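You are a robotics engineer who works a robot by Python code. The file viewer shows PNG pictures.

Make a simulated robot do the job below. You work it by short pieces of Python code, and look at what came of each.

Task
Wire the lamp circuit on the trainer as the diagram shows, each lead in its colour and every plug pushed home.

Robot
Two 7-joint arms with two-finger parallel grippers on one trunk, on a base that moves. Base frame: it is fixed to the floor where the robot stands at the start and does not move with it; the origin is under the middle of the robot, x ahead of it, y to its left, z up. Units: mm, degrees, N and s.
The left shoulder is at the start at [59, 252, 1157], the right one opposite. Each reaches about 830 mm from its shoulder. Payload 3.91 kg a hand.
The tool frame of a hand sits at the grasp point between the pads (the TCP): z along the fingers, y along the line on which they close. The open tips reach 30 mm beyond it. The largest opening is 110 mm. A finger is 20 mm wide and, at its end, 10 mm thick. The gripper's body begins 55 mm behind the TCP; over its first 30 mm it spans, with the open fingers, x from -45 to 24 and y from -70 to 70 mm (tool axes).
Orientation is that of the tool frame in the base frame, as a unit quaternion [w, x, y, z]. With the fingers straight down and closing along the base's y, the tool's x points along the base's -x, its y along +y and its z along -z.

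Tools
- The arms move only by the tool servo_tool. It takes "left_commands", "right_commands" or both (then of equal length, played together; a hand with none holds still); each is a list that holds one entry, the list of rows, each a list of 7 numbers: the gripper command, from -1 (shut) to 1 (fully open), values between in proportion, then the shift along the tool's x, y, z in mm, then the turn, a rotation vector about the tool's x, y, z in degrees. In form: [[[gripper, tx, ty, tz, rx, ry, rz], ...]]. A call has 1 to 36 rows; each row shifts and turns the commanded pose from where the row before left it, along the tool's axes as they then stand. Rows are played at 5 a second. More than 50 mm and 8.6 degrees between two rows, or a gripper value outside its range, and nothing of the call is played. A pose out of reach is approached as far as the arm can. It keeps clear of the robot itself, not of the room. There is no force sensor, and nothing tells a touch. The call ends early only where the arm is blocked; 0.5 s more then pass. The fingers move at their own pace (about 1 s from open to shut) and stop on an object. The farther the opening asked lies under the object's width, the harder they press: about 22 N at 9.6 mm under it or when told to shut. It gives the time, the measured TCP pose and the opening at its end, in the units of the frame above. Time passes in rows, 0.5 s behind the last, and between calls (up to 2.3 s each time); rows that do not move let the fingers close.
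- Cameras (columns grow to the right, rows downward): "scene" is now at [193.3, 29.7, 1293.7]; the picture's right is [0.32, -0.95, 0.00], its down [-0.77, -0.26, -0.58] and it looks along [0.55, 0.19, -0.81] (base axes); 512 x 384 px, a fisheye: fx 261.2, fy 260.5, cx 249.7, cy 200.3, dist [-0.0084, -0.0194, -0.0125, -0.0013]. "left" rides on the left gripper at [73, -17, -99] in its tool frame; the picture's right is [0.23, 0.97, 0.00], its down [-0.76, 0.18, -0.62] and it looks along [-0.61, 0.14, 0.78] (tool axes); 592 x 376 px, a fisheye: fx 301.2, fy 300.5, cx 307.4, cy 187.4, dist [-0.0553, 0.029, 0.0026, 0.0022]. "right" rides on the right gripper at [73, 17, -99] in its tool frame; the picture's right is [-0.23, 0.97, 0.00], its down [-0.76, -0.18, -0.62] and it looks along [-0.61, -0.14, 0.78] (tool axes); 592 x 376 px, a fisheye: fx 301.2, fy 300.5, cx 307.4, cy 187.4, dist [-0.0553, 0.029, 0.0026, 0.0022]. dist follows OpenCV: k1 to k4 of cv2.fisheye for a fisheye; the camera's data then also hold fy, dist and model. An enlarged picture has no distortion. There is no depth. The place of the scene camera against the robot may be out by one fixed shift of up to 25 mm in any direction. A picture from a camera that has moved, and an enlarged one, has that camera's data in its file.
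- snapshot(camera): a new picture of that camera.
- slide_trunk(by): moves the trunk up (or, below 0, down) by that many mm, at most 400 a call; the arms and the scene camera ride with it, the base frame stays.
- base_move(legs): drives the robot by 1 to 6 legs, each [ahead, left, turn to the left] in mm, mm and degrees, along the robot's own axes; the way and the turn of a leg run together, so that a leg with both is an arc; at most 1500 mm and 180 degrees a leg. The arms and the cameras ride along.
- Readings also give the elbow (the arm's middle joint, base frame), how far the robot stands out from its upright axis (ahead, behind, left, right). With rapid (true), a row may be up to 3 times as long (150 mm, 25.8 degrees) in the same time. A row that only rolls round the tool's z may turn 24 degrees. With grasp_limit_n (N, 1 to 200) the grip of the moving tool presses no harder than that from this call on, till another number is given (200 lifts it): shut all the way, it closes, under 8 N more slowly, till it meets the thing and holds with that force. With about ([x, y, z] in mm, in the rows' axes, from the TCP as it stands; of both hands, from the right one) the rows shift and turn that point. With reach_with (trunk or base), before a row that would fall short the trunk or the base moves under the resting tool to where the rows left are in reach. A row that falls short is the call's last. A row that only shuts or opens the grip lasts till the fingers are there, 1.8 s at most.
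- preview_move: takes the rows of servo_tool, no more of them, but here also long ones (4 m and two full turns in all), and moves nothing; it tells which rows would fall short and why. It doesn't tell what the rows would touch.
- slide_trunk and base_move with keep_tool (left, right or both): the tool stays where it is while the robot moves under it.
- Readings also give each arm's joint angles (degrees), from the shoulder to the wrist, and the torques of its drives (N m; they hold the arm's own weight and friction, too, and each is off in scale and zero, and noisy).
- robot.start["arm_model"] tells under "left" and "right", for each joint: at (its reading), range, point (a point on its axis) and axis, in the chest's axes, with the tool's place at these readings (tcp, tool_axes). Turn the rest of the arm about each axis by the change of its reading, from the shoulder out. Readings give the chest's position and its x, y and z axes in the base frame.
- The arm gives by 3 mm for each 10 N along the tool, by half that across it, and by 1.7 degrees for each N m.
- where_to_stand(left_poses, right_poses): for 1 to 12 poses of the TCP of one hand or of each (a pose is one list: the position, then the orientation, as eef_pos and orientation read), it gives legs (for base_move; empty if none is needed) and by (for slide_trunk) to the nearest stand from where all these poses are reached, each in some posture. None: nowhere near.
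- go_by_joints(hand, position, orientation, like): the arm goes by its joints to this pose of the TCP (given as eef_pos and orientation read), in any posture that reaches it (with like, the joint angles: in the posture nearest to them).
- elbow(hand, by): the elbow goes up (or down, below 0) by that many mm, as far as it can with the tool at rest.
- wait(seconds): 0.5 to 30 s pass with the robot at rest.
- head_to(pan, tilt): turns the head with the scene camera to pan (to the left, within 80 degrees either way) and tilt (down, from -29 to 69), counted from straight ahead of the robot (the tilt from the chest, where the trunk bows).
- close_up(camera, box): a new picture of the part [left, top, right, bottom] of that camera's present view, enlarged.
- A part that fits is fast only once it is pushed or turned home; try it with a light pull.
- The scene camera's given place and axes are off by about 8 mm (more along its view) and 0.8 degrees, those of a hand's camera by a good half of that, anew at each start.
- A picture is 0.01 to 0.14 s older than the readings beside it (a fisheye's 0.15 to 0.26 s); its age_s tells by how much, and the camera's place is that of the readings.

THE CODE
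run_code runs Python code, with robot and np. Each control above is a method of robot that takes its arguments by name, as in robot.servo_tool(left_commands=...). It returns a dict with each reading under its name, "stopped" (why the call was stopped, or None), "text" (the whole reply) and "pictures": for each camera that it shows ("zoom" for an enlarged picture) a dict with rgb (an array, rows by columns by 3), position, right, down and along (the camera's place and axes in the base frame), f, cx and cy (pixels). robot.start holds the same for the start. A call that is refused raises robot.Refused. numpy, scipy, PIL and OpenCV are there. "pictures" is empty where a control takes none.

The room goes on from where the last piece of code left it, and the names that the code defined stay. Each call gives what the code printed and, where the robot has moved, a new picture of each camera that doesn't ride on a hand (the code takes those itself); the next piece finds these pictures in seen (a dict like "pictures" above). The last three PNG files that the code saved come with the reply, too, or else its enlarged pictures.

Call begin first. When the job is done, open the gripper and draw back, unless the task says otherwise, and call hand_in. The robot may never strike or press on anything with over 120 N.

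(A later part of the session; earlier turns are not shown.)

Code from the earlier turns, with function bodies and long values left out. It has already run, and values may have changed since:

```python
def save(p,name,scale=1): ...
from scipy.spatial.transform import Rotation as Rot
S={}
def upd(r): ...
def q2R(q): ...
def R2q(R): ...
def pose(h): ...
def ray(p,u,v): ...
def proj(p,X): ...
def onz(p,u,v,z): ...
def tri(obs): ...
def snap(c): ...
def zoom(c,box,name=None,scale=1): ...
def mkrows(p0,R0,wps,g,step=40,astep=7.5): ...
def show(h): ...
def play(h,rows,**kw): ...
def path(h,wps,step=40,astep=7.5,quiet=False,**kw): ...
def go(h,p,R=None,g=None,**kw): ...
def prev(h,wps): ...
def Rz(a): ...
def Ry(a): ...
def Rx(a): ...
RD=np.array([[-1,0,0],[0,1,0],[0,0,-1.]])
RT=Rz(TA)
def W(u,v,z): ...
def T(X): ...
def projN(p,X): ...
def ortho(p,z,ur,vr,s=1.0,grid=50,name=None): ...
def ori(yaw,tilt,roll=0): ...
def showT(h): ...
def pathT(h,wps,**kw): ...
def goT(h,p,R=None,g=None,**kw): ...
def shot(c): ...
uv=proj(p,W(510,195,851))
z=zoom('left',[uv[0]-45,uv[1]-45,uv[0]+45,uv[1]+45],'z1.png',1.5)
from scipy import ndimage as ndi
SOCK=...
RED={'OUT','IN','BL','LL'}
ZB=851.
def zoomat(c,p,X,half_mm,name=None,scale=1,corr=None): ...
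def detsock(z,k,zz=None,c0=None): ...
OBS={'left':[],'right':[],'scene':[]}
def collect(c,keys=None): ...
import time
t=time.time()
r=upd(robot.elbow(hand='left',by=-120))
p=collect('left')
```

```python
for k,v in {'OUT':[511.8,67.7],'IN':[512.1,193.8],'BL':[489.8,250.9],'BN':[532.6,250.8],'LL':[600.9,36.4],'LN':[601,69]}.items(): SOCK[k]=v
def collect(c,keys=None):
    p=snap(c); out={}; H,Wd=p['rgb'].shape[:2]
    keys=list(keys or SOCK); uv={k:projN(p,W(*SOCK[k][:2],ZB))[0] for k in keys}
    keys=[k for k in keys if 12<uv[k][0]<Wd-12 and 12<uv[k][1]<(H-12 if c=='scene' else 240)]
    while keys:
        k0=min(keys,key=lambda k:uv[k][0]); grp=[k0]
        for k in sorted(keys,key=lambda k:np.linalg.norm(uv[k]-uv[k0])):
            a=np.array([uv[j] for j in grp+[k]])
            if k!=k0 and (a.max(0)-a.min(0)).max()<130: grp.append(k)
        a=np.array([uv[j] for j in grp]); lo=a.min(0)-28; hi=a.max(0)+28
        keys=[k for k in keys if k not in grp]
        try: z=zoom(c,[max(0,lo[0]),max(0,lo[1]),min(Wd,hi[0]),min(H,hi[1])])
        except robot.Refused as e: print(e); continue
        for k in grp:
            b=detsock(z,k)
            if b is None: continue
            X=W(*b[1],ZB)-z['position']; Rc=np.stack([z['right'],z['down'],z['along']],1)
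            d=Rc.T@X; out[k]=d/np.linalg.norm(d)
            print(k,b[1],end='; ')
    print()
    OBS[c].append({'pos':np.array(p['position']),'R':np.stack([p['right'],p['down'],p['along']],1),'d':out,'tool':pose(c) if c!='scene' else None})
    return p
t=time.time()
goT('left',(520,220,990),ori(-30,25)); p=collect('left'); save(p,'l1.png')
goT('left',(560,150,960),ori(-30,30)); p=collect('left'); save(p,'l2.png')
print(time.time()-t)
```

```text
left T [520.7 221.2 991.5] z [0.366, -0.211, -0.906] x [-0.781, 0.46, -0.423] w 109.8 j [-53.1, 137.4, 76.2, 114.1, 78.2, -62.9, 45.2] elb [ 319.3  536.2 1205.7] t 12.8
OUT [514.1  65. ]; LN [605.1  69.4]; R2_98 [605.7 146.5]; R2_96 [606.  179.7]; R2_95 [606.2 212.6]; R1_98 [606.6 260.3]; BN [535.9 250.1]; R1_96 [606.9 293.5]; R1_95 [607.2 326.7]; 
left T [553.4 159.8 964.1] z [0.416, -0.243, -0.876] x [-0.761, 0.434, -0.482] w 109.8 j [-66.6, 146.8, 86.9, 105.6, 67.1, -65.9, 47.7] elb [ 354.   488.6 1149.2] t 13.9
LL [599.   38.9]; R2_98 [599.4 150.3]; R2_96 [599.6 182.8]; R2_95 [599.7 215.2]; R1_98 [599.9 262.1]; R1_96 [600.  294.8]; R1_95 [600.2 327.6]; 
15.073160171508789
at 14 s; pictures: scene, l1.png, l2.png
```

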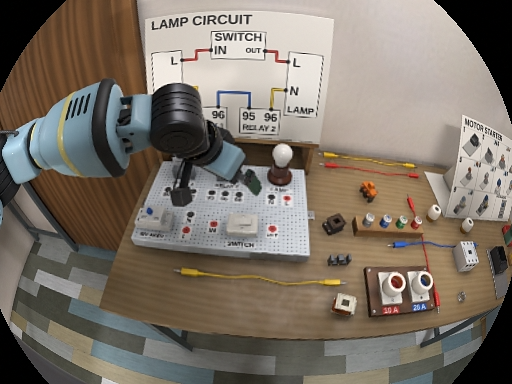

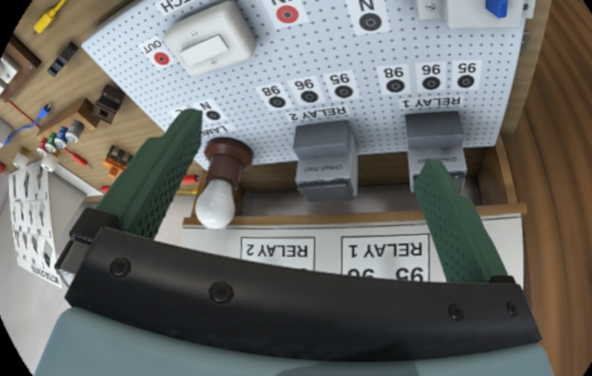

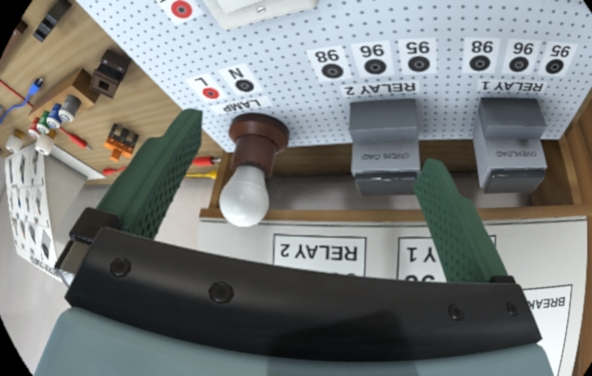

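```python
from scipy.optimize import least_squares
AM=robot.start['arm_model']
def chest():
    C=np.array(S['chest axes'],float).T
    U_,_,Vt=np.linalg.svd(C); return np.array(S['chest position'],float),U_@Vt
def rodr(a,t):
    K=np.array([[0,-a[2],a[1]],[a[2],0,-a[0]],[-a[1],a[0],0]]); return np.eye(3)+np.sin(t)*K+(1-np.cos(t))*K@K
AMc={h:dict(at=np.array(AM[h]['at']),pt=np.array(AM[h]['point']),ax=np.array(AM[h]['axis'])/np.linalg.norm(AM[h]['axis'],axis=1)[:,None],tcp=np.array(AM[h]['tcp']),R=np.array(AM[h]['tool_axes']).T,rng=np.array(AM[h]['range'])) for h in AM}
def fk(h,q,ch=None):
    m=AMc[h]; c,C=ch or chest(); R=np.eye(3); t=np.zeros(3); pts=[];axs=[]
    for i in range(7):
        pts.append(R@m['pt'][i]+t); axs.append(R@m['ax'][i])
        Ri=rodr(m['ax'][i],np.radians(q[i]-m['at'][i])); ti=m['pt'][i]-Ri@m['pt'][i]
        t=R@ti+t; R=R@Ri
    return c+C@(R@m['tcp']+t), C@R@m['R'], (np.array(pts)@C.T+c), np.array(axs)@C.T
def ik(h,p,R,q0,ch=None,it=60,center=0.0):
    q=np.array(q0,float); rng=AMc[h]['rng']; ch=ch or chest()
    for i in range(it):
        pp,RR,pts,axs=fk(h,q,ch)
        e=np.r_[(p-pp)/200,Rot.from_matrix(R@RR.T).as_rotvec()]
        J=np.vstack([np.cross(axs,pp-pts).T/200,axs.T])
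        Ji=J.T@np.linalg.inv(J@J.T+1e-3*np.eye(6))
        dq=Ji@e
        if center and i<it-8:
            x=(q-rng.mean(1))/((rng[:,1]-rng[:,0])/2); dq+=(np.eye(7)-Ji@J)@(-center*x**5)
        n=np.abs(dq).max(); dq*=min(1,0.4/max(n,1e-9))
        q=np.clip(q+np.degrees(dq),rng[:,0],rng[:,1])
        if not center and np.linalg.norm(e)<1e-3: break
    pp,RR,pts,axs=fk(h,q,ch)
    err=np.linalg.norm(p-pp)+200*np.linalg.norm(Rot.from_matrix(R@RR.T).as_rotvec())
    return q,err,np.minimum(q-rng[:,0],rng[:,1]-q).min(),pts
def sols(h,pT,R,n=30,ch=None,center=0.3,pr=True):
    rs=np.random.RandomState(0); rng=AMc[h]['rng']; out=[]
    for i in range(n):
        q,e,m,pts=ik(h,W(*pT),R,rng[:,0]+(rng[:,1]-rng[:,0])*(0.1+0.8*rs.rand(7)),ch,center=center)
        if e<2 and all(np.abs(q-o[0]).max()>20 for o in out): out.append((q,m,T(pts[3])))
    out.sort(key=lambda o:-o[1])
    if pr:
        print(h,pT)
        for q,m,el in out[:4]: print('   ',np.round(q),'margin',round(m),'elbow',np.round(el))
    return out
print(T(fk('left',S['left_joint angles'])[0]),T(S['chest position']))
for yaw,tilt in [(0,30),(-30,30),(0,40),(-60,35)]:
    print(yaw,tilt)
    for p in [(600,40,895),(600,326,895),(490,250,895)]: sols('left',p,ori(yaw,tilt),n=14)
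```

```text
[553.4 159.5 963. ] [  40.1   80.4 1165. ]
0 30
left (600, 40, 895)
    [ 97.   3. -82.  76.  43. -82.  72.] margin 26 elbow [ 378.  321. 1059.]
    [ 113.    2. -105.   76. -119.   69.  -97.] margin 25 elbow [ 392.  317. 1137.]
left (600, 326, 895)
    [ 107.   47.  -97.  100. -124.   63. -116.] margin 40 elbow [ 306.  554. 1122.]
    [ 85.  44. -66. 100.  46. -77.  52.] margin 38 elbow [ 288.  545. 1039.]
    [ 60.  22. -23. 100.  23. -95.  26.] margin 20 elbow [260. 448. 917.]
left (490, 250, 895)
    [ 107.   44. -100.  123. -133.   77.  -93.] margin 21 elbow [ 315.  543. 1118.]
    [ 89.  44. -79. 123.  42. -86.  77.] margin 21 elbow [ 296.  542. 1051.]
    [  51.   21.  -32.  123.   16. -108.   39.] margin 7 elbow [222. 435. 884.]
    [-50. 143.  53. 123.  51. -62. 101.] margin 4 elbow [ 335.  511. 1213.]
-30 30
left (600, 40, 895)
    [ 112.   10. -103.   80. -114.   55. -129.] margin 33 elbow [ 391.  359. 1134.]
    [ 94.  10. -77.  80.  49. -71.  39.] margin 33 elbow [ 372.  359. 1043.]
left (600, 326, 895)
    [ 77.  45. -53.  97.  59. -71.  11.] margin 44 elbow [ 269.  551. 1017.]
    [ 63.  32. -27.  97.  46. -86.  -1.] margin 29 elbow [259. 495. 944.]
    [ 109.   51.  -99.   97. -106.   49. -158.] margin 14 elbow [ 291.  571. 1130.]
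    [  58.   19.  -12.   97. -146.   95.  168.] margin 4 elbow [256. 434. 907.]
left (490, 250, 895)
    [ 105.   52.  -96.  122. -126.   60. -131.] margin 22 elbow [ 284.  575. 1113.]
    [ 77.  49. -64. 122.  50. -75.  37.] margin 22 elbow [ 257.  564. 1021.]
    [-46. 138.  47. 122.  54. -40.  67.] margin 9 elbow [ 312.  539. 1225.]
    [  43.    6.  -11.  122. -160.  108.  172.] margin 0 elbow [190. 364. 851.]
0 40
left (600, 40, 895)
    [ 91.   4. -80.  82.  27. -83.  75.] margin 27 elbow [ 368.  328. 1030.]
    [ 114.    3. -110.   82. -131.   68.  -85.] margin 26 elbow [ 392.  319. 1142.]
left (600, 326, 895)
    [ 84.  48. -70. 106.  36. -69.  60.] margin 38 elbow [ 275.  559. 1041.]
    [ 62.  35. -38. 106.  26. -81.  40.] margin 34 elbow [248. 510. 946.]
    [ 52.  19. -18. 106.  13. -88.  21.] margin 27 elbow [231. 431. 888.]
    [ 103.   49.  -96.  106. -140.   61. -108.] margin 24 elbow [ 294.  565. 1107.]
left (490, 250, 895)
    [ 81.  44. -75. 127.  26. -87.  77.] margin 17 elbow [ 278.  544. 1020.]
    [ 104.   45. -101.  127. -148.   79.  -88.] margin 16 elbow [ 309.  547. 1102.]
    [  41.   14.  -26.  127.    2. -100.   30.] margin 15 elbow [177. 402. 852.]
    [ 32. -23.  -3. 127. 159.  92. 169.] margin 0 elbow [125. 201. 857.]
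-60 35
left (600, 40, 895)
    [ 90.  14. -71.  78.  65. -61.  -1.] margin 37 elbow [ 364.  383. 1030.]
    [  74.    3.  -43.   78. -136.   79.  166.] margin 6 elbow [325. 329. 956.]
left (600, 326, 895)
    [ 76.  45. -49.  87.  81. -69. -32.] margin 46 elbow [ 268.  551. 1015.]
    [ 64.  31. -22.  87.  64. -86. -37.] margin 29 elbow [264. 494. 949.]
    [  75.   44.  -48.   87. -100.   70.  148.] margin 24 elbow [ 268.  549. 1012.]
    [100.  52. -87.  87. -81.  50. 148.] margin 24 elbow [ 282.  574. 1100.]
left (490, 250, 895)
    [ 68.  50. -51. 116.  69. -67.  -7.] margin 28 elbow [ 232.  571. 1001.]
    [  49.   30.  -21.  116. -124.   90.  161.] margin 11 elbow [207. 489. 901.]
at 14 s; pictures: none, as the robot has not moved
```

```python
goT('left',(470,330,1100),ori(-10,30))
s=sols('left',(470,380,1100),ori(-10,30),n=20)
```

```text
left T [ 468.5  330.1 1098.8] z [0.499, -0.087, -0.862] x [-0.849, 0.153, -0.507] w 109.8 j [-38.1, 117.4, 80.7, 128.4, 83.4, -76.9, 57.3] elb [ 224.5  613.7 1231.1] t 15.5
left (470, 380, 1100)
    [ 121.   70.  -76.  127.  -98.   84. -133.] margin 17 elbow [ 199.  635. 1179.]
    [ -6. 117.  42. 127.  91. -61.  49.] margin 17 elbow [ 164.  619. 1290.]
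at 15 s; pictures: scene
```

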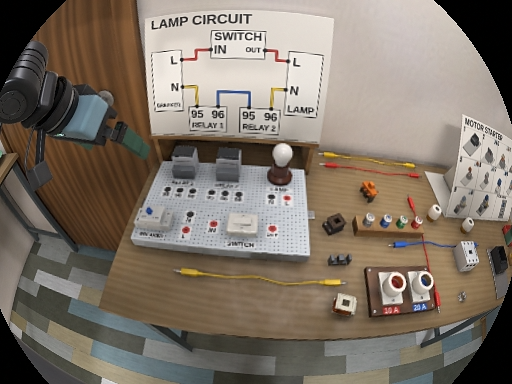

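```python
tp=(500,330,1040); Rr=ori(-10,30)
q,e,m,pts=ik('left',W(*tp),Rr,[100,45,-80,115,55,-90,50],center=0.2); print(q,e,m,T(pts[3]))
# look at the joint-space path first
q0=np.array(S['left_joint angles'])
for a in np.linspace(0,1,7):
    pp,RR,pts,_=fk('left',q0+(q-q0)*a); print(T(pp),T(pts[3]),T(pts[5]))
try:
    r=upd(robot.go_by_joints(hand='left',position=W(*tp).tolist(),orientation=R2q(Rr),like=q.tolist())); print(r['stopped']); showT('left')
except robot.Refused as e: print(e)
```

```text
[111.6  60.3 -76.8 124.6  70.2 -81.7  54.3] 2.9185529926278815e-13 19.437808032249578 [ 249.1  606.8 1151.9]
[ 468.3  330.8 1099.8] [ 221.1  614.  1233.1] [ 373.7  347.5 1263.7]
[ 463.5  437.5 1109.5] [ 150.1  641.4 1244.1] [ 363.   419.5 1269.7]
[ 444.9  506.5 1094.1] [  98.9  659.5 1211. ] [ 347.1  481.4 1255.1]
[ 441.3  516.1 1058.8] [  89.4  665.1 1156.8] [ 345.8  506.5 1222.8]
[ 460.2  469.6 1030.8] [ 124.9  657.1 1113.5] [ 366.7  483.6 1195.6]
[ 484.6  394.4 1026.6] [ 188.1  636.6 1108.2] [ 393.6  421.7 1191.2]
[ 500.  330. 1040.] [ 249.1  606.8 1151.9] [ 406.4  346.5 1204.6]
None
left T [ 498.8  329.8 1039.6] z [0.489, -0.088, -0.868] x [-0.854, 0.152, -0.497] w 109.8 j [107.7, 59.8, -73.1, 124.6, 69.3, -83.2, 53.7] elb [ 251.1  605.9 1142.5] t 21.6
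at 22 s; pictures: scene
```

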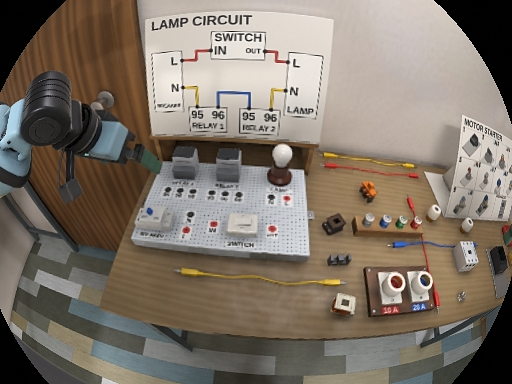

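```python
p=collect('left')
goT('left',(500,250,950),ori(0,30),g=-0.4); p=collect('left'); save(p,'l1.png')
goT('left',(540,130,950),ori(0,15)); p=collect('left')
goT('left',(540,200,960),ori(-60,20)); p=collect('left'); save(p,'l2.png')
goT('left',(530,200,950),ori(25,10)); p=collect('left')
goT('left',(470,150,930),ori(-10,35)); p=collect('left'); save(p,'l3.png')
```

```text
R1_98 [600.7 259.5]; R1_96 [600.8 292.1]; R1_95 [600.9 324.7]; 
left T [502. 249. 950.] z [0.504, 0.006, -0.864] x [-0.864, -0.004, -0.504] w 33.2 j [100.2, 44.0, -81.5, 122.8, 50.8, -87.8, 77.5] elb [ 311.7  541.6 1096.9] t 22.9
OUT [510.1  67.7]; R2_95 [598.9 214.2]; IN [509.9 193.2]; R1_98 [599.  261.1]; BN [530.1 250.4]; R1_96 [599.1 293.8]; BL [487.4 250.1]; R1_95 [599.2 326.5]; 
left T [538.6 131.6 951.3] z [0.252, -0.005, -0.968] x [-0.968, 0.01, -0.252] w 33.2 j [103.3, 19.7, -79.2, 95.2, 65.7, -93.2, 72.0] elb [ 377.8  417.2 1098.6] t 24.2
LL [601.7  35.6]; LN [601.8  72.5]; OUT [511.7  66.9]; R2_98 [602.  149.7]; R2_95 [602.1 215.8]; R1_98 [602.2 263.6]; IN [511.7 195.4]; R1_96 [602.3 296.9]; R1_95 [602.4 330.1]; BN [532.3 253.6]; BL [488.9 253.9]; 
left T [540.5 199.2 958.4] z [0.175, -0.303, -0.937] x [-0.465, 0.813, -0.35] w 33.2 j [101.8, 37.3, -76.6, 100.7, 80.2, -76.9, 1.6] elb [ 335.   513.5 1102.9] t 26.1
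OUT [513.9  67.5]; IN [515.6 193.8]; R2_98 [605.5 147.7]; R2_96 [606.1 180.5]; R2_95 [606.7 213.3]; R1_98 [607.4 260.7]; R1_96 [608.  293.8]; 
left T [529.2 200.4 951.1] z [0.155, 0.079, -0.985] x [-0.889, -0.423, -0.174] w 33.2 j [103.1, 27.4, -77.6, 98.2, 70.4, -99.1, 93.1] elb [ 361.5  460.4 1098.1] t 28.9
LL [601.3  34.1]; LN [600.9  71. ]; R2_98 [600. 148.]; R2_96 [599.7 181. ]; R1_98 [598.8 261.2]; IN [509.4 192.5]; BN [529.3 250.5]; BL [486.1 250.2]; 
left T [468.4 150.3 928.6] z [0.569, -0.103, -0.816] x [-0.802, 0.148, -0.579] w 33.2 j [100.7, 30.9, -89.5, 124.6, 41.0, -87.2, 83.7] elb [ 354.7  476.2 1083.6] t 30.5
LL [598.2  33.3]; LN [599.   69.8]; OUT [508.1  66.4]; R2_98 [600.8 146.4]; IN [510.5 192.3]; R1_98 [603.3 259.5]; BN [532.3 249.5]; R1_96 [604.1 292.7]; BL [488.9 249.8]; R1_95 [605.  325.9];
at 31 s; pictures: scene, l1.png, l2.png, l3.png
```

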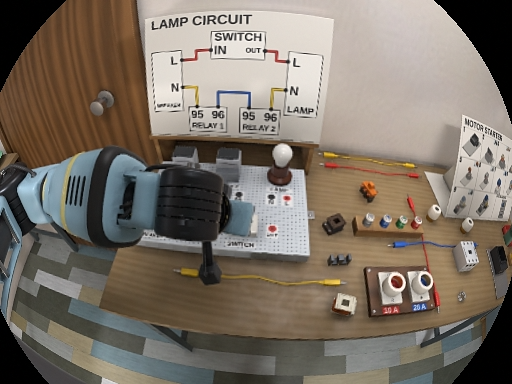

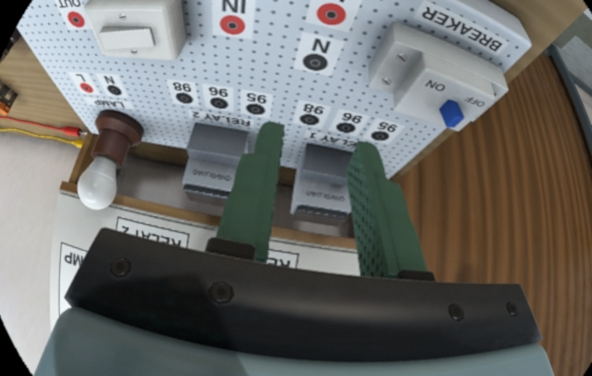

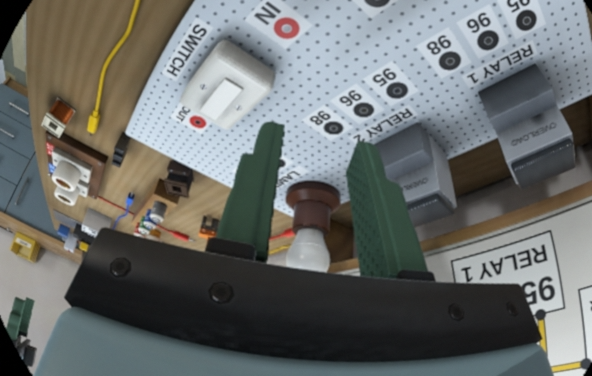

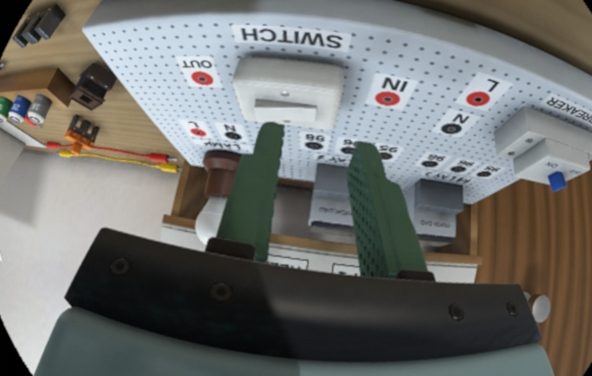

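```python
KEYS=list(SOCK)
CAL={c:np.zeros(6) for c in OBS}
def bundle(cams,sp=0.4,sr=0.12,pr=True):
    views=[(c,o) for c in cams for o in OBS[c] if len(o['d'])>=3]
    nk=len(KEYS); nc=len(cams)
    def unpack(x):
        return x[:6*nc].reshape(nc,6),x[6*nc:6*nc+2*nk].reshape(nk,2),x[6*nc+2*nk],x[6*nc+2*nk+1:].reshape(-1,6)
    def res(x,det=False):
        cal,sk,z,dv=unpack(x); r=[]
        for (c,o),d in zip(views,dv):
            k=cal[cams.index(c)]
            pos=o['pos']+o['R']@(k[:3]+d[:3]); R=o['R']@Rot.from_rotvec(np.radians(k[3:]+d[3:])).as_matrix()
            for key,dd in o['d'].items():
                X=R.T@(W(*sk[KEYS.index(key)],z)-pos); X/=np.linalg.norm(X)
                r+=list(np.cross(X,dd)/0.0005)
        if det: return np.array(r)
        return np.r_[r,(dv/[sp,sp,sp,sr,sr,sr]).ravel(),(cal/[6,6,6,.7,.7,.7]).ravel()]
    x0=np.r_[np.zeros(6*nc),np.array([SOCK[k][:2] for k in KEYS]).ravel(),ZB,np.zeros(6*len(views))]
    s=least_squares(res,x0,loss='soft_l1',f_scale=2)
    cal,sk,z,dv=unpack(s.x); cov=np.linalg.inv(s.jac.T@s.jac); sd=np.sqrt(np.diag(cov))
    if pr:
        with np.printoptions(precision=2,suppress=True):
            print('cal',cal,'sd',sd[:6*nc]); print('z',z,sd[6*nc+2*nk]); print('rms',res(s.x,True).std()); print(dv)
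            for k,v in zip(KEYS,sk): print(k,v,end='; ')
    return cal,sk,z
cal,sk,z=bundle(['left'])
```

```text
cal [[-2.9  -5.28  6.89 -0.2  -0.36 -0.24]] sd [0.57 0.88 0.73 0.08 0.14 0.11]
z 846.6043883514948 1.1068036507046393
rms 0.3148893213195602
[[-0.38  0.32 -0.15 -0.12 -0.08  0.05]
 [ 0.26  0.36 -0.47 -0.09 -0.08  0.01]
 [ 0.38 -1.56  0.19  0.31  0.24 -0.12]
 [ 0.34  0.89 -0.35 -0.21 -0.05  0.06]
 [ 0.22 -0.29 -0.1   0.18  0.1   0.06]
 [ 0.11  0.14 -0.29  0.04 -0.32  0.03]
 [-0.04 -1.23  0.02 -0.17 -0.12  0.06]
 [-0.44 -0.23  0.57 -0.04  0.37 -0.44]
 [-0.35 -0.26  0.35 -0.07 -0.43  0.45]
 [-0.15  2.12  0.29  0.46  0.76 -0.23]]
OUT [513.55  63.68]; IN [513.84 188.82]; BL [491.72 245.31]; BN [534.06 245.19]; LN [602.44  68.44]; LL [602.42  32.1 ]; R2_98 [602.51 144.13]; R2_96 [602.57 176.52]; R2_95 [602.62 208.7 ]; R1_98 [602.68 255.16]; R1_96 [602.77 287.41]; R1_95 [602.83 319.61];
at 31 s; pictures: none, as the robot has not moved
```

```python
for i in range(2):
    upd(robot.wait(seconds=1.0)); showT('left'); p=collect('left',['IN','BL','BN','OUT','R1_96','LL'])
for i in range(2):
    goT('left',T(pose('left')[0])+[0,0,3],None); p=collect('left',['IN','BL','BN','OUT','R1_96','LL'])
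```

```text
left T [468.8 150.6 928.6] z [0.569, -0.102, -0.816] x [-0.803, 0.144, -0.578] w 33.2 j [100.7, 30.9, -89.4, 124.6, 41.2, -87.2, 83.7] elb [ 354.7  476.2 1083.6] t 31.5
LL [599.7  37.6]; OUT [511.3  68.1]; IN [511.7 194.8]; BN [532.2 252.6]; BL [489.4 252.6]; R1_96 [601.6 296. ]; 
left T [468.8 150.5 928.6] z [0.569, -0.102, -0.816] x [-0.803, 0.144, -0.578] w 33.2 j [100.7, 30.9, -89.4, 124.6, 41.2, -87.2, 83.8] elb [ 354.7  476.2 1083.6] t 32.5
LL [599.7  37.6]; OUT [511.3  68.1]; IN [511.6 194.7]; BN [532.2 252.5]; BL [489.3 252.5]; R1_96 [601.4 295.9]; 
left T [470.7 150.4 932.7] z [0.569, -0.102, -0.816] x [-0.803, 0.144, -0.578] w 33.2 j [101.0, 30.9, -89.1, 124.5, 41.7, -87.4, 83.5] elb [ 352.7  476.7 1086.8] t 33.0
LL [603.2  35.6]; OUT [513.9  66.5]; IN [514.3 194.8]; BN [535.  253.2]; BL [491.7 253.2]; R1_96 [605.2 297. ]; 
left T [471.4 149.1 936.2] z [0.569, -0.102, -0.816] x [-0.803, 0.144, -0.578] w 33.2 j [101.2, 30.9, -88.8, 124.6, 42.1, -87.6, 83.4] elb [ 351.4  477.7 1086.3] t 33.5
LL [603.6  36.8]; OUT [513.6  67.8]; IN [513.8 196.1]; BN [534.6 254.6]; BL [491.1 254.5]; R1_96 [605.1 298.8];
at 34 s; pictures: scene, 111_zoom.png, 114_zoom.png, 115_zoom.png
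```

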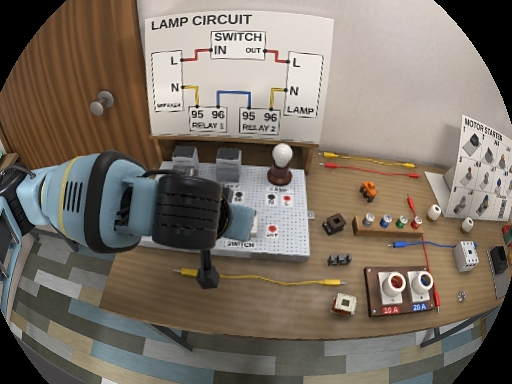

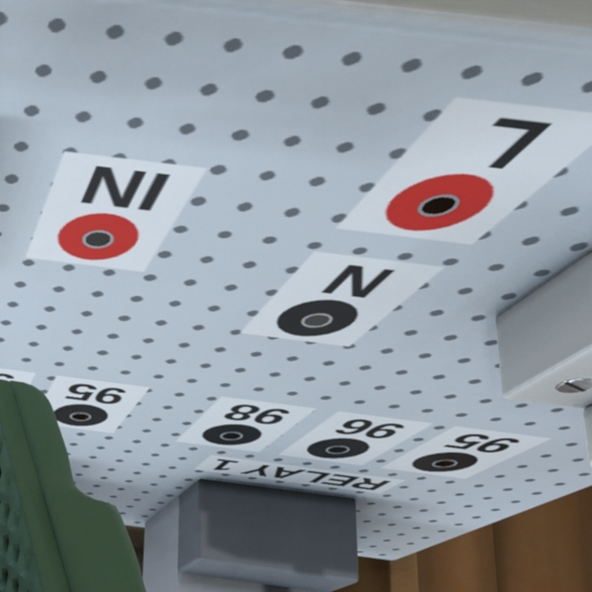

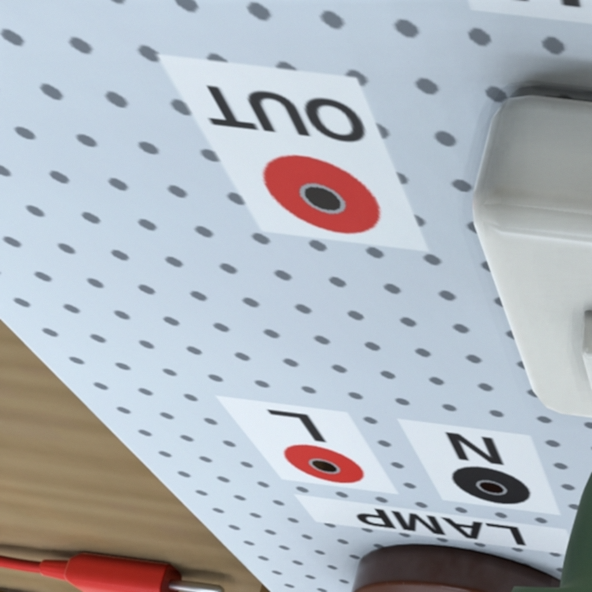

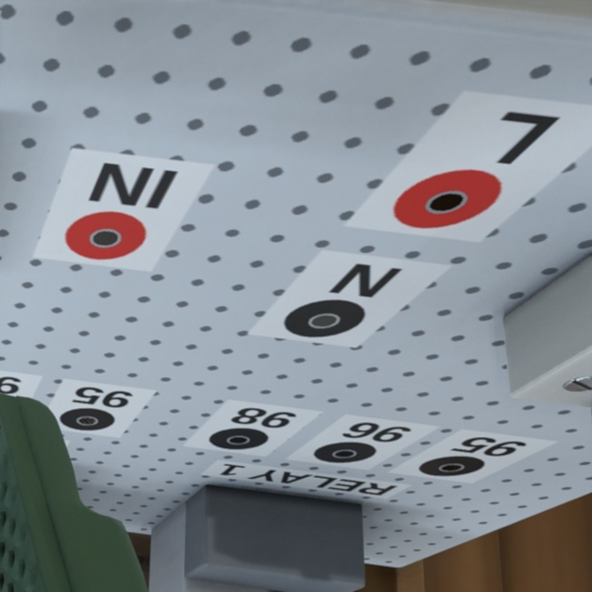

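```python
def settle(t=0.6): return upd(robot.wait(seconds=t))
OBS['left']=[OBS['left'][1],OBS['left'][-3]]
for tp,o in [((500,250,950),ori(0,30)),((520,280,940),ori(20,10)),((540,130,950),ori(10,15)),((540,200,950),ori(-60,15)),((520,160,930),ori(-35,30)),((480,200,1020),ori(-20,10)),((550,260,930),ori(-30,20))]:
    goT('left',tp,o); settle(); p=collect('left')
cal,sk,z=bundle(['left'],sp=0.7,sr=0.1)
```

```text
left T [498.9 249.5 948.6] z [0.497, -0.002, -0.868] x [-0.868, 0.0, -0.497] w 33.2 j [103.6, 44.7, -85.5, 123.3, 52.3, -85.5, 79.1] elb [ 311.8  547.1 1108.3] t 34.7
OUT [511.8  64.8]; R2_96 [601.4 179.8]; R2_95 [601.5 212.4]; IN [511.7 191.3]; R1_98 [601.6 259.7]; BN [532.2 249. ]; R1_96 [601.7 292.6]; BL [489.1 248.8]; R1_95 [601.9 325.6]; 
left T [519.1 281.5 940.5] z [0.162, 0.058, -0.985] x [-0.924, -0.341, -0.172] w 33.2 j [103.2, 41.4, -80.3, 105.5, 72.4, -93.1, 82.7] elb [ 321.   528.5 1109.1] t 36.6
LL [600.9  32.3]; LN [601.  69.]; R2_96 [601.2 178.7]; R2_95 [601.2 211.5]; R1_98 [601.3 258.9]; BN [531.5 248.4]; BL [488.2 248.4]; R1_95 [601.4 324.9]; 
left T [540.4 131.3 950.1] z [0.258, 0.046, -0.965] x [-0.95, -0.169, -0.262] w 33.2 j [106.8, 18.6, -83.7, 93.9, 67.5, -92.8, 83.8] elb [ 382.9  408.3 1113.7] t 38.4
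LL [600.2  36.1]; LN [600.2  72.9]; R2_98 [600.1 149.6]; R2_96 [600.1 182.6]; R1_98 [600. 263.]; IN [510.  194.7]; R1_96 [599.9 296. ]; R1_95 [599.9 329. ]; BN [530.3 252.6]; BL [487.2 252.7]; 
left T [539.8 198.7 949.8] z [0.122, -0.226, -0.967] x [-0.482, 0.838, -0.257] w 33.2 j [105.6, 34.9, -81.9, 97.6, 82.8, -78.9, 1.8] elb [ 347.4  499.3 1117.5] t 41.4
OUT [516.4  65.8]; IN [516.3 191.9]; R2_98 [606.6 147. ]; R2_96 [606.8 179.8]; R2_95 [607.  212.5]; R1_98 [607.2 260. ]; R1_96 [607.4 293. ]; R1_95 [607.5 326.1]; 
left T [520.4 159.5 929.7] z [0.406, -0.282, -0.869] x [-0.71, 0.501, -0.494] w 33.2 j [99.2, 35.9, -82.7, 112.2, 57.8, -70.6, 43.2] elb [ 336.9  502.2 1086.3] t 43.3
OUT [513.5  69.1]; LL [602.5  38.5]; R2_98 [603.3 150.7]; R2_96 [603.5 183.4]; R2_95 [603.7 216. ]; IN [513.7 195.2]; BN [534.3 252.8]; R1_98 [604.  263.4]; R1_96 [604.2 296.4]; R1_95 [604.4 329.5]; 
left T [ 479.   201.6 1020.5] z [0.166, -0.062, -0.984] x [-0.928, 0.329, -0.177] w 33.2 j [111.1, 34.9, -77.1, 111.7, 82.7, -95.4, 55.8] elb [ 347.   501.5 1147.4] t 45.2
OUT [513.4  68.5]; LL [602.3  37.7]; IN [513.4 194.3]; R2_95 [603.  215.1]; R1_98 [603.1 262.2]; BN [533.9 251.6]; R1_96 [603.2 294.9]; R1_95 [603.3 327.6]; BL [491.  251.5]; 
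left T [551.2 260.2 930.4] z [0.3, -0.167, -0.939] x [-0.81, 0.476, -0.343] w 33.2 j [100.0, 43.7, -79.2, 104.3, 69.8, -75.7, 30.0] elb [ 313.1  539.6 1096.1] t 47.0
IN [513.8 191.5]; R2_98 [604.2 147. ]; R2_96 [604.6 179.7]; R1_98 [605.1 260.1]; BN [534.6 249.4]; R1_96 [605.3 293.3]; R1_95 [605.5 326.5]; 
cal [[-3.43 -4.16  5.82 -0.27 -0.38 -0.2 ]] sd [0.7  1.23 1.02 0.06 0.14 0.1 ]
z 849.3707985663112 1.4793721277992176
rms 0.11841769523110654
[[-0.04  0.27 -0.25 -0.01  0.05 -0.08]
 [ 0.18  0.2   0.3  -0.04 -0.02  0.01]
 [ 0.84 -0.34  0.    0.07 -0.03  0.  ]
 [-0.28 -0.48  0.18  0.03  0.02 -0.01]
 [ 0.05  0.18 -0.16 -0.01 -0.08  0.09]
 [ 0.17 -0.04 -0.27 -0.    0.04 -0.03]
 [-0.63  0.65 -0.26 -0.02  0.03  0.03]
 [-0.08  0.1   0.02 -0.02 -0.03  0.05]
 [-0.19 -0.61  0.56  0.01 -0.   -0.06]]
OUT [513.49  64.33]; IN [513.49 188.53]; BL [491.45 244.67]; BN [533.54 244.67]; LN [601.66  69.33]; LL [601.64  33.26]; R2_98 [601.67 144.42]; R2_96 [601.73 176.6 ]; R2_95 [601.73 208.58]; R1_98 [601.74 254.81]; R1_96 [601.77 286.9 ]; R1_95 [601.78 318.92];
at 48 s; pictures: scene, 156_zoom.png, 157_zoom.png, 158_zoom.png
```

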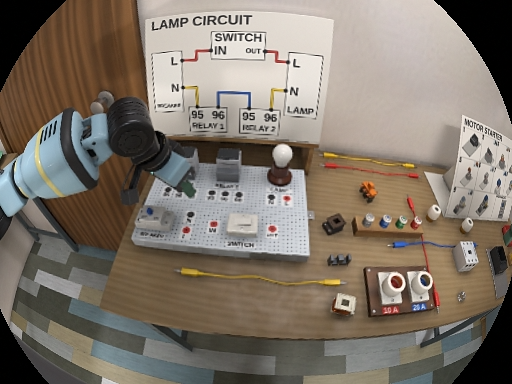

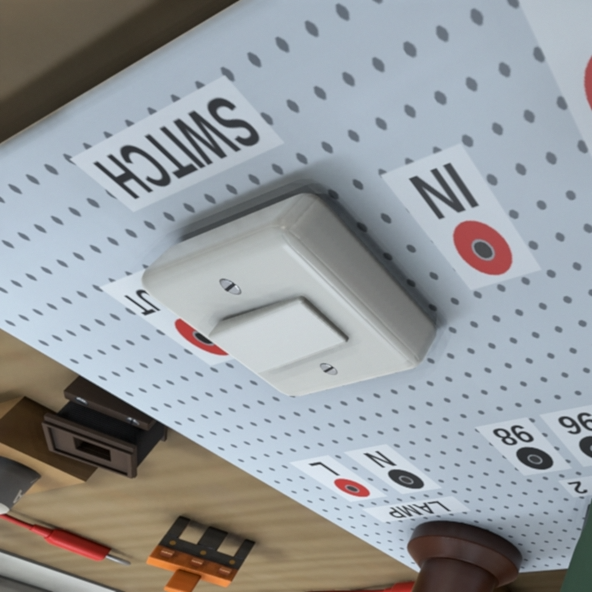

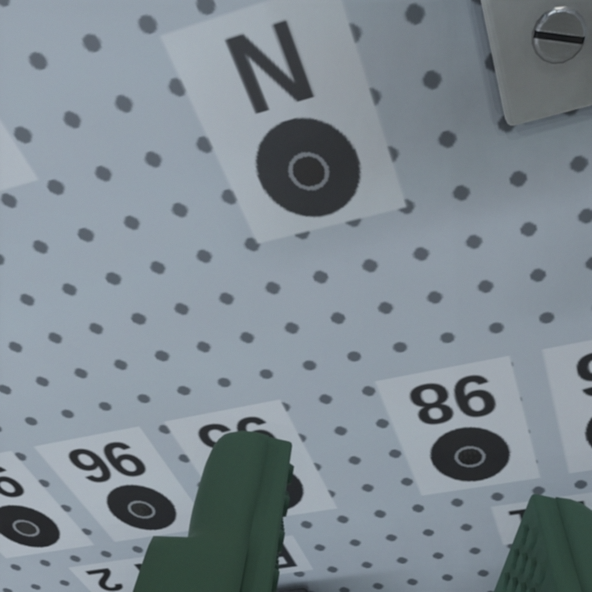

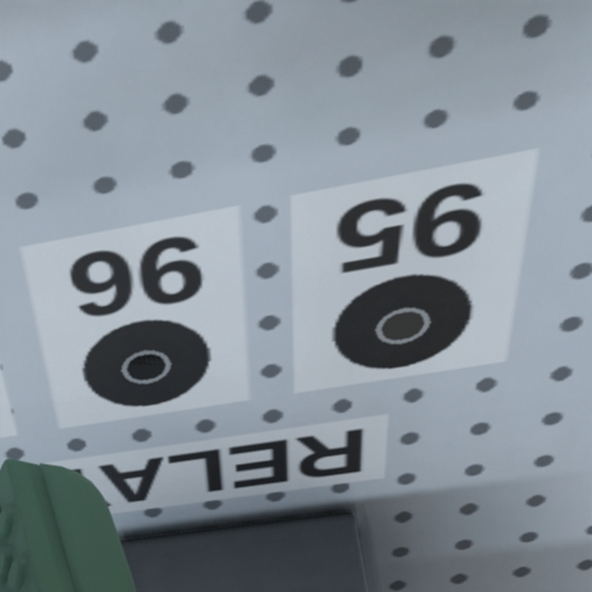

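```python
for k,v in zip(KEYS,sk): SOCK[k]=list(v)
ZB=z; CAL['left']=cal[0]
goT('left',(500,400,1020),ori(-20,25)); showT('right')
for tp,o in [((520,80,960),ori(20,20)),((520,150,960),ori(60,20)),((410,-30,850),ori(0,0)),((500,-270,850),ori(0,0)),((750,-130,850),ori(0,0)),((560,120,1000),ori(90,45)),((560,120,1000),ori(90,80))]:
    sols('right',tp,o,n=14)
```

```text
left T [ 500.3  399.7 1019.9] z [0.397, -0.149, -0.906] x [-0.851, 0.31, -0.424] w 33.2 j [104.3, 69.7, -71.2, 118.6, 79.2, -77.4, 28.6] elb [ 200.6  633.2 1141.5] t 49.0
right T [ 356.2 -396.5 1094.7] z [0.002, -0.0, -1.0] x [-1.0, 0.005, -0.002] w 110.0 j [38.5, 109.9, -4.6, 115.0, 111.6, -90.3, 21.9] elb [  62.7 -487.5 1271.2] t 49.0
right (520, 80, 960)
    [ 119.   17.  -98.   99. -105.   73. -115.] margin 40 elbow [ 384. -239. 1177.]
    [112.  17. -90.  99.  70. -80.  63.] margin 35 elbow [ 384. -242. 1142.]
right (520, 150, 960)
    [105.   9. -80.  87.  74. -79.  16.] margin 32 elbow [ 387. -196. 1102.]
    [ 116.   10.  -95.   87.  -95.   66. -161.] margin 11 elbow [ 391. -198. 1162.]
right (410, -30, 850)
    [101.  33. -96. 115.  74. -83.  83.] margin 29 elbow [ 344. -328. 1085.]
    [ 106.   33. -101.  115. -103.   79.  -96.] margin 29 elbow [ 350. -325. 1106.]
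right (500, -270, 850)
    [ 102.   58.  -92.   97.  -99.   78. -140.] margin 32 elbow [ 252. -439. 1110.]
    [ 91.  58. -78.  97.  77. -84.  39.] margin 31 elbow [ 244. -438. 1082.]
    [  69.  -23.   46.   97.  -48. -112.  -50.] margin 0 elbow [293. -62. 945.]
right (750, -130, 850)
right (560, 120, 1000)
    [ 91.  15. -56.  81.  87. -74. -36.] margin 38 elbow [ 364. -233. 1038.]
    [118.  21. -98.  81. -57.  47. 136.] margin 36 elbow [ 379. -262. 1168.]
right (560, 120, 1000)
    [105.  27. -96.  81.  -7.  35.  83.] margin 50 elbow [ 363. -295. 1101.]
    [ 70.  12. -36.  81. 101. -62. -59.] margin 35 elbow [ 309. -223.  942.]
    [ 123.   21. -126.   81. -142.  -40. -127.] margin 21 elbow [ 377. -266. 1183.]
    [ 63.  -5. -12.  81.  78. -83. -59.] margin 18 elbow [ 284. -135.  913.]
at 49 s; pictures: scene
```

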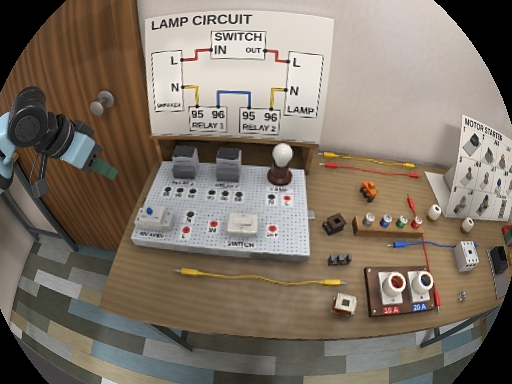

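```python
def byjoints(h,tp,Rr,like,dry=False,center=0.2):
    q,e,m,pts=ik(h,W(*tp),Rr,like,center=center); print(q,'err',round(e,1),'margin',round(m),T(pts[3]))
    q0=np.array(S[h+'_joint angles'])
    for a in np.linspace(0,1,6):
        pp,RR,pts,_=fk(h,q0+(q-q0)*a); print('  ',T(pp),T(pts[3]),T(pts[5]))
    if dry: return
    try:
        r=upd(robot.go_by_joints(hand=h,position=W(*tp).tolist(),orientation=R2q(Rr),like=q.tolist())); print(r['stopped']); showT(h)
    except robot.Refused as e: print(e)
byjoints('right',(450,-200,1050),ori(10,10),[105,50,-70,110,80,-85,40])
```

```text
[122.6  62.  -84.1 120.5  92.1 -92.5  48.6] err 0.0 margin 22 [ 238.1 -451.1 1183.7]
   [ 356.2 -396.5 1094.2] [  60.3 -484.9 1271. ] [ 355.8 -396.6 1284.3]
   [ 358.  -391.1 1058.9] [  56.7 -500.4 1212.8] [ 350.5 -412.4 1247.6]
   [ 378.2 -356.1 1031.8] [  83.8 -504.1 1164.6] [ 366.7 -392.9 1217.9]
   [ 406.4 -303.2 1022.4] [ 132.6 -496.4 1139.9] [ 392.5 -344.2 1207.5]
   [ 431.8 -246.5 1030.3] [ 189.2 -478.2 1146.3] [ 412.6 -277.3 1216.9]
   [ 450. -200. 1050.] [ 238.1 -451.1 1183.7] [ 417.5 -205.7 1237.2]
None
right T [ 450.  -199.4 1049.1] z [0.171, 0.027, -0.985] x [-0.97, -0.172, -0.173] w 110.0 j [117.2, 61.5, -79.0, 120.5, 90.4, -94.5, 48.6] elb [ 240.3 -448.1 1172.5] t 52.7
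at 53 s; pictures: scene
```

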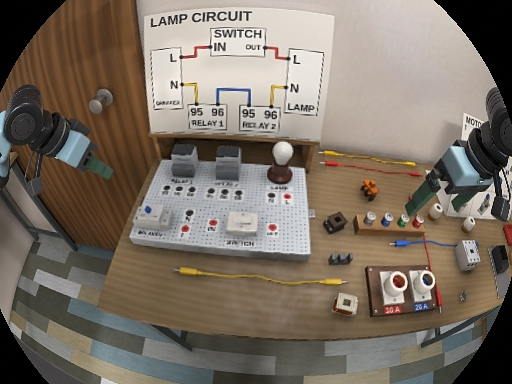

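```python
settle(); collect('scene')
for tp,o in [((480,60,1000),ori(20,10)),((500,120,950),ori(0,25)),((540,150,950),ori(60,15)),((530,100,950),ori(85,40)),((520,150,940),ori(35,30)),((520,60,950),ori(-10,0))]:
    goT('right',tp,o,g=-0.4); settle(); p=collect('right')
cal,sk,z=bundle(['left','right'],sp=0.5,sr=0.06)
```

```text
R1_95 [598.8 321.4]; R1_96 [598.4 289.4]; R1_98 [597.9 257.2]; BN [530.3 247.3]; R2_95 [597.4 211. ]; BL [488.5 247.4]; IN [509.8 191.3]; OUT [508.6  67.7]; LL [595.2  36.9]; 
right T [ 479.4   60.5 1000.1] z [0.166, 0.06, -0.984] x [-0.925, -0.337, -0.176] w 33.4 j [115.8, 19.1, -86.0, 102.5, 82.7, -89.5, 63.2] elb [ 383.3 -250.9 1161.3] t 55.2

right T [501.4 118.8 949.4] z [0.42, 0.0, -0.908] x [-0.908, 0.007, -0.42] w 33.4 j [112.3, 7.9, -93.4, 97.8, 62.2, -86.8, 91.7] elb [ 392.8 -189.4 1144.3] t 57.0

right T [539.3 149.2 950.7] z [0.13, 0.224, -0.966] x [-0.483, -0.836, -0.259] w 33.4 j [110.7, 5.7, -89.0, 77.8, 82.9, -75.0, 12.4] elb [ 390.4 -176.4 1135.5] t 59.9

right T [530.1 100.6 949.9] z [0.058, 0.639, -0.767] x [-0.067, -0.764, -0.642] w 33.4 j [100.0, 25.1, -79.9, 91.8, 91.7, -56.7, -23.9] elb [ 362.4 -285.5 1084.5] t 61.9

right T [517.6 151.7 941. ] z [0.403, 0.287, -0.869] x [-0.709, -0.503, -0.495] w 33.4 j [105.2, 11.3, -88.1, 96.8, 57.3, -72.3, 53.4] elb [ 386.5 -208.  1099.8] t 64.2
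LL [605.6  39.2]; IN [517.3 193.9]; BL [495.2 249.8]; 
right T [520.1  59.6 947.6] z [0.002, 0.001, -1.0] x [-0.985, 0.174, -0.002] w 33.4 j [105.5, 12.9, -80.4, 84.0, 80.0, -96.3, 79.9] elb [ 388.  -216.3 1108.6] t 67.0

cal [[-3.43 -4.24  5.9  -0.27 -0.39 -0.19]
 [-3.04 -1.46 -5.73  0.07 -0.13  0.06]] sd [0.52 0.91 0.75 0.05 0.1  0.07 0.98 2.17 1.19 0.61 0.19 0.1 ]
z 849.2961819443296 1.0838165616775364
rms 0.15848218559070593
[[ 0.03  0.26 -0.18 -0.01  0.04 -0.07]
 [ 0.19  0.23  0.27 -0.03 -0.01  0.  ]
 [ 0.79 -0.39 -0.04  0.05 -0.02  0.01]
 [-0.28 -0.49  0.17  0.02  0.02 -0.01]
 [ 0.    0.17 -0.14 -0.01 -0.06  0.08]
 [ 0.19 -0.04 -0.28 -0.    0.03 -0.03]
 [-0.56  0.65 -0.29 -0.02  0.02  0.03]
 [-0.09  0.13  0.04 -0.02 -0.02  0.04]
 [-0.22 -0.58  0.53  0.01 -0.   -0.05]
 [-0.02 -0.01 -0.04  0.   -0.    0.  ]]
OUT [513.43  64.38]; IN [513.48 188.53]; BL [491.46 244.66]; BN [533.55 244.66]; LN [601.59  69.34]; LL [601.54  33.29]; R2_98 [601.62 144.4 ]; R2_96 [601.7  176.58]; R2_95 [601.71 208.55]; R1_98 [601.75 254.77]; R1_96 [601.79 286.86]; R1_95 [601.82 318.87];
at 68 s; pictures: scene, 194_zoom.png, 198_zoom.png, 199_zoom.png
```

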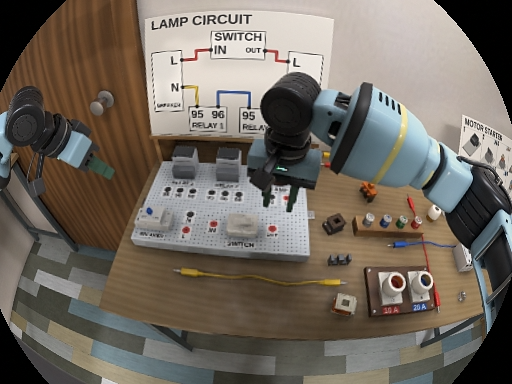

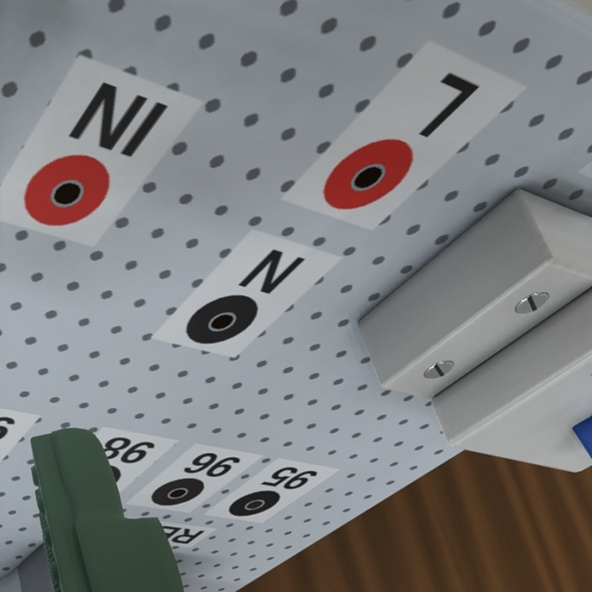

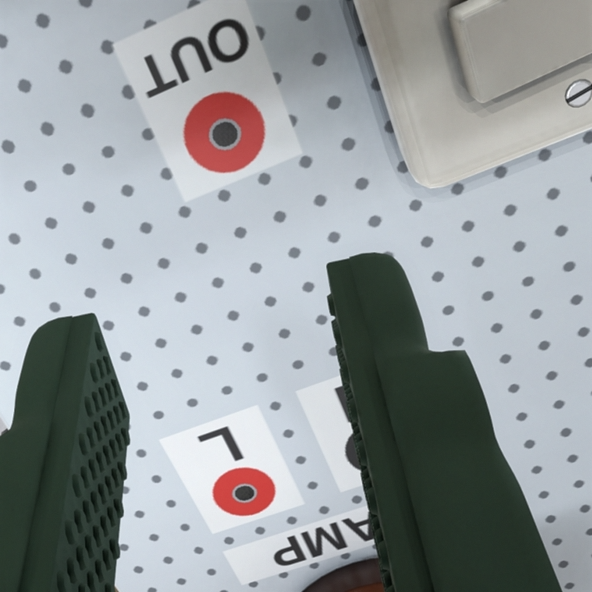

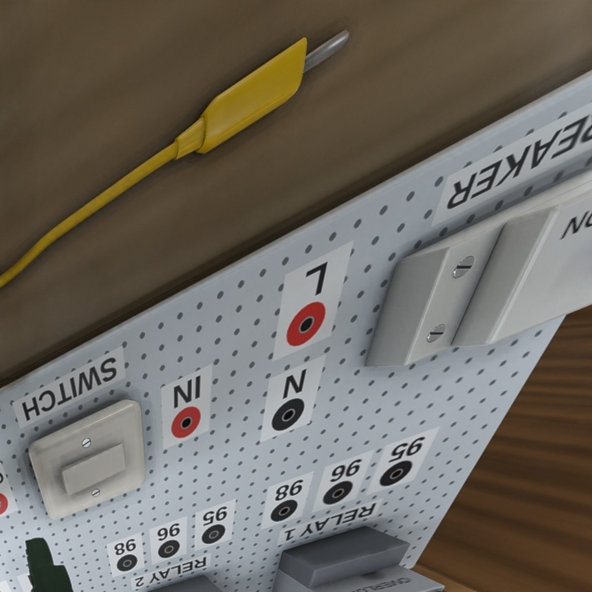

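```python
def detsock(z,k,zz=None,c0=None,lim=13):
    u,v=SOCK[k][:2] if c0 is None else c0; s=6; zz=ZB if zz is None else zz
    im=ortho(z,zz,(u-22,u+22),(v-22,v+22),s,grid=0).astype(float)
    if k in RED: m=(im[...,0]-im[...,1])>0.25*im[...,0]+8
    else:
        g=im.max(2); hi=np.percentile(g,80); m=(g<0.55*hi)&(g>3)
    m=ndi.binary_fill_holes(m); m=ndi.binary_opening(m,iterations=8)
    lab,n=ndi.label(m); best=None
    for i in range(1,n+1):
        yy,xx=np.nonzero(lab==i); A=len(yy)/s/s
        if not 165<A<260: continue
        ev=np.linalg.eigvalsh(np.cov(np.stack([yy,xx])))/s/s
        if ev[1]/ev[0]>1.15 or abs(A/(4*np.pi*np.sqrt(ev[0]*ev[1]))-1)>0.004: continue
        c=np.array([u+22-yy.mean()/s,v+22-xx.mean()/s]); dd=np.linalg.norm(c-[u,v])
        if dd<lim and (best is None or dd<best[0]): best=(dd,c,A)
    return best
OBS['right']=[]
collect('right')
for tp,o in [((520,150,940),ori(35,30)),((530,100,950),ori(85,40)),((540,150,950),ori(60,15)),((500,120,950),ori(0,25)),((480,60,1000),ori(20,10))]:
    goT('right',tp,o); settle(); p=collect('right')
cal,sk,z=bundle(['left','right'],sp=0.5,sr=0.06)
```

```text
OUT [516.7  67.1]; LL [602.3  37.2]; R2_98 [601.9 145.4]; R2_96 [601.9 176.7]; R2_95 [601.9 207.9]; R1_98 [602. 253.]; IN [516.4 188.6]; R1_96 [602.  284.4]; BN [535.8 243.5]; 
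right T [518.7 150.9 940.1] z [0.408, 0.288, -0.867] x [-0.71, -0.496, -0.499] w 33.4 j [105.5, 11.6, -88.1, 96.9, 57.4, -72.2, 53.6] elb [ 386.4 -209.1 1103.1] t 69.6
LL [601.4  39.5]; LN [601.   74.9]; OUT [515.1  69.7]; R2_98 [600.4 148.4]; R2_96 [600.1 179.7]; R2_95 [599.8 210.7]; IN [514.4 191.5]; R1_96 [599.1 286.4]; R1_95 [598.8 317.2]; BN [533.5 246. ]; BL [492.6 246.2]; 
right T [531.8  97.8 951.2] z [0.056, 0.643, -0.764] x [-0.062, -0.761, -0.645] w 33.4 j [100.5, 25.6, -81.0, 91.7, 93.1, -55.7, -25.1] elb [ 362.9 -286.2 1084.5] t 71.9
LN [598.1  74.4]; R2_98 [597.6 147.6]; R2_96 [597.3 178.7]; R2_95 [597.  209.4]; R1_98 [596.7 253.7]; R1_95 [596.2 314.8]; BN [530.4 244.3]; BL [489.3 244.4]; 
right T [539.2 150.5 948.2] z [0.132, 0.224, -0.966] x [-0.485, -0.835, -0.26] w 33.4 j [112.7, 5.9, -91.3, 78.3, 84.7, -73.4, 13.0] elb [ 391.2 -175.9 1143.4] t 74.0
LL [602.1  39.5]; LN [601.8  75.3]; R2_98 [601.3 149.6]; R2_95 [600.9 212.7]; R1_98 [600.6 257.9]; IN [514.  193.1]; BN [533.6 248.2]; BL [492.1 248.4]; 
right T [500.2 119.3 950.4] z [0.423, -0.001, -0.906] x [-0.906, 0.002, -0.423] w 33.4 j [114.0, 7.7, -95.6, 97.9, 63.5, -85.1, 92.8] elb [ 390.3 -184.7 1153.1] t 76.8
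OUT [516.9  67.4]; LL [602.9  37.4]; R2_96 [602.7 178. ]; R2_95 [602.7 209.4]; R1_98 [602.7 254.7]; IN [516.7 189.8]; BN [536.3 245. ]; R1_96 [602.7 286.2]; R1_95 [602.7 317.8]; 
right T [480.5  60.9 999.8] z [0.164, 0.066, -0.984] x [-0.924, -0.34, -0.177] w 33.4 j [117.7, 19.2, -88.8, 102.1, 84.5, -86.6, 62.8] elb [ 384.  -252.  1176.1] t 78.6
LN [601.1  72.9]; OUT [514.9  68. ]; R2_95 [600.7 209.5]; R1_98 [600.6 254.7]; R1_96 [600.5 286.1]; BN [534.2 245.2]; IN [514.7 190.2]; R1_95 [600.5 317.4]; BL [493.  245.4]; 
cal [[-3.41 -4.49  6.24 -0.26 -0.34 -0.24]
 [-3.48 -1.56 -5.76 -0.49  0.04  0.08]] sd [0.43 0.68 0.57 0.04 0.09 0.06 0.43 0.73 0.6  0.05 0.09 0.06]
z 848.988403863489 0.7657695020329348
rms 0.1724338036961438
[[-0.04  0.33 -0.08 -0.01  0.03 -0.09]
 [ 0.2   0.23  0.25 -0.03 -0.    0.02]
 [ 0.77 -0.46 -0.1   0.05 -0.02  0.01]
 [-0.31 -0.51  0.19  0.03  0.01 -0.02]
 [ 0.01  0.29 -0.07 -0.01 -0.06  0.08]
 [ 0.23 -0.1  -0.33 -0.    0.04 -0.03]
 [-0.48  0.63 -0.37 -0.02  0.03  0.03]
 [-0.09  0.15  0.11 -0.02 -0.03  0.03]
 [-0.22 -0.66  0.45  0.01 -0.   -0.04]
 [-0.44 -0.09 -0.13 -0.01 -0.02  0.05]
 [ 0.19  0.81 -0.16 -0.03  0.01  0.04]
 [-0.34  1.03 -0.48 -0.04  0.01 -0.04]
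 [ 0.1  -1.67  0.48  0.02 -0.    0.01]
 [ 0.51 -0.04  0.13  0.02  0.   -0.02]
 [-0.04 -0.39  0.13  0.02 -0.   -0.04]]
OUT [513.7   64.51]; IN [513.56 188.62]; BL [491.49 244.7 ]; BN [533.54 244.73]; LN [601.78  69.59]; LL [601.85  33.53]; R2_98 [601.69 144.62]; R2_96 [601.72 176.79]; R2_95 [601.68 208.74]; R1_98 [601.66 254.92]; R1_96 [601.65 286.98]; R1_95 [601.64 318.97];
at 79 s; pictures: scene, 226_zoom.png, 230_zoom.png, 231_zoom.png
```

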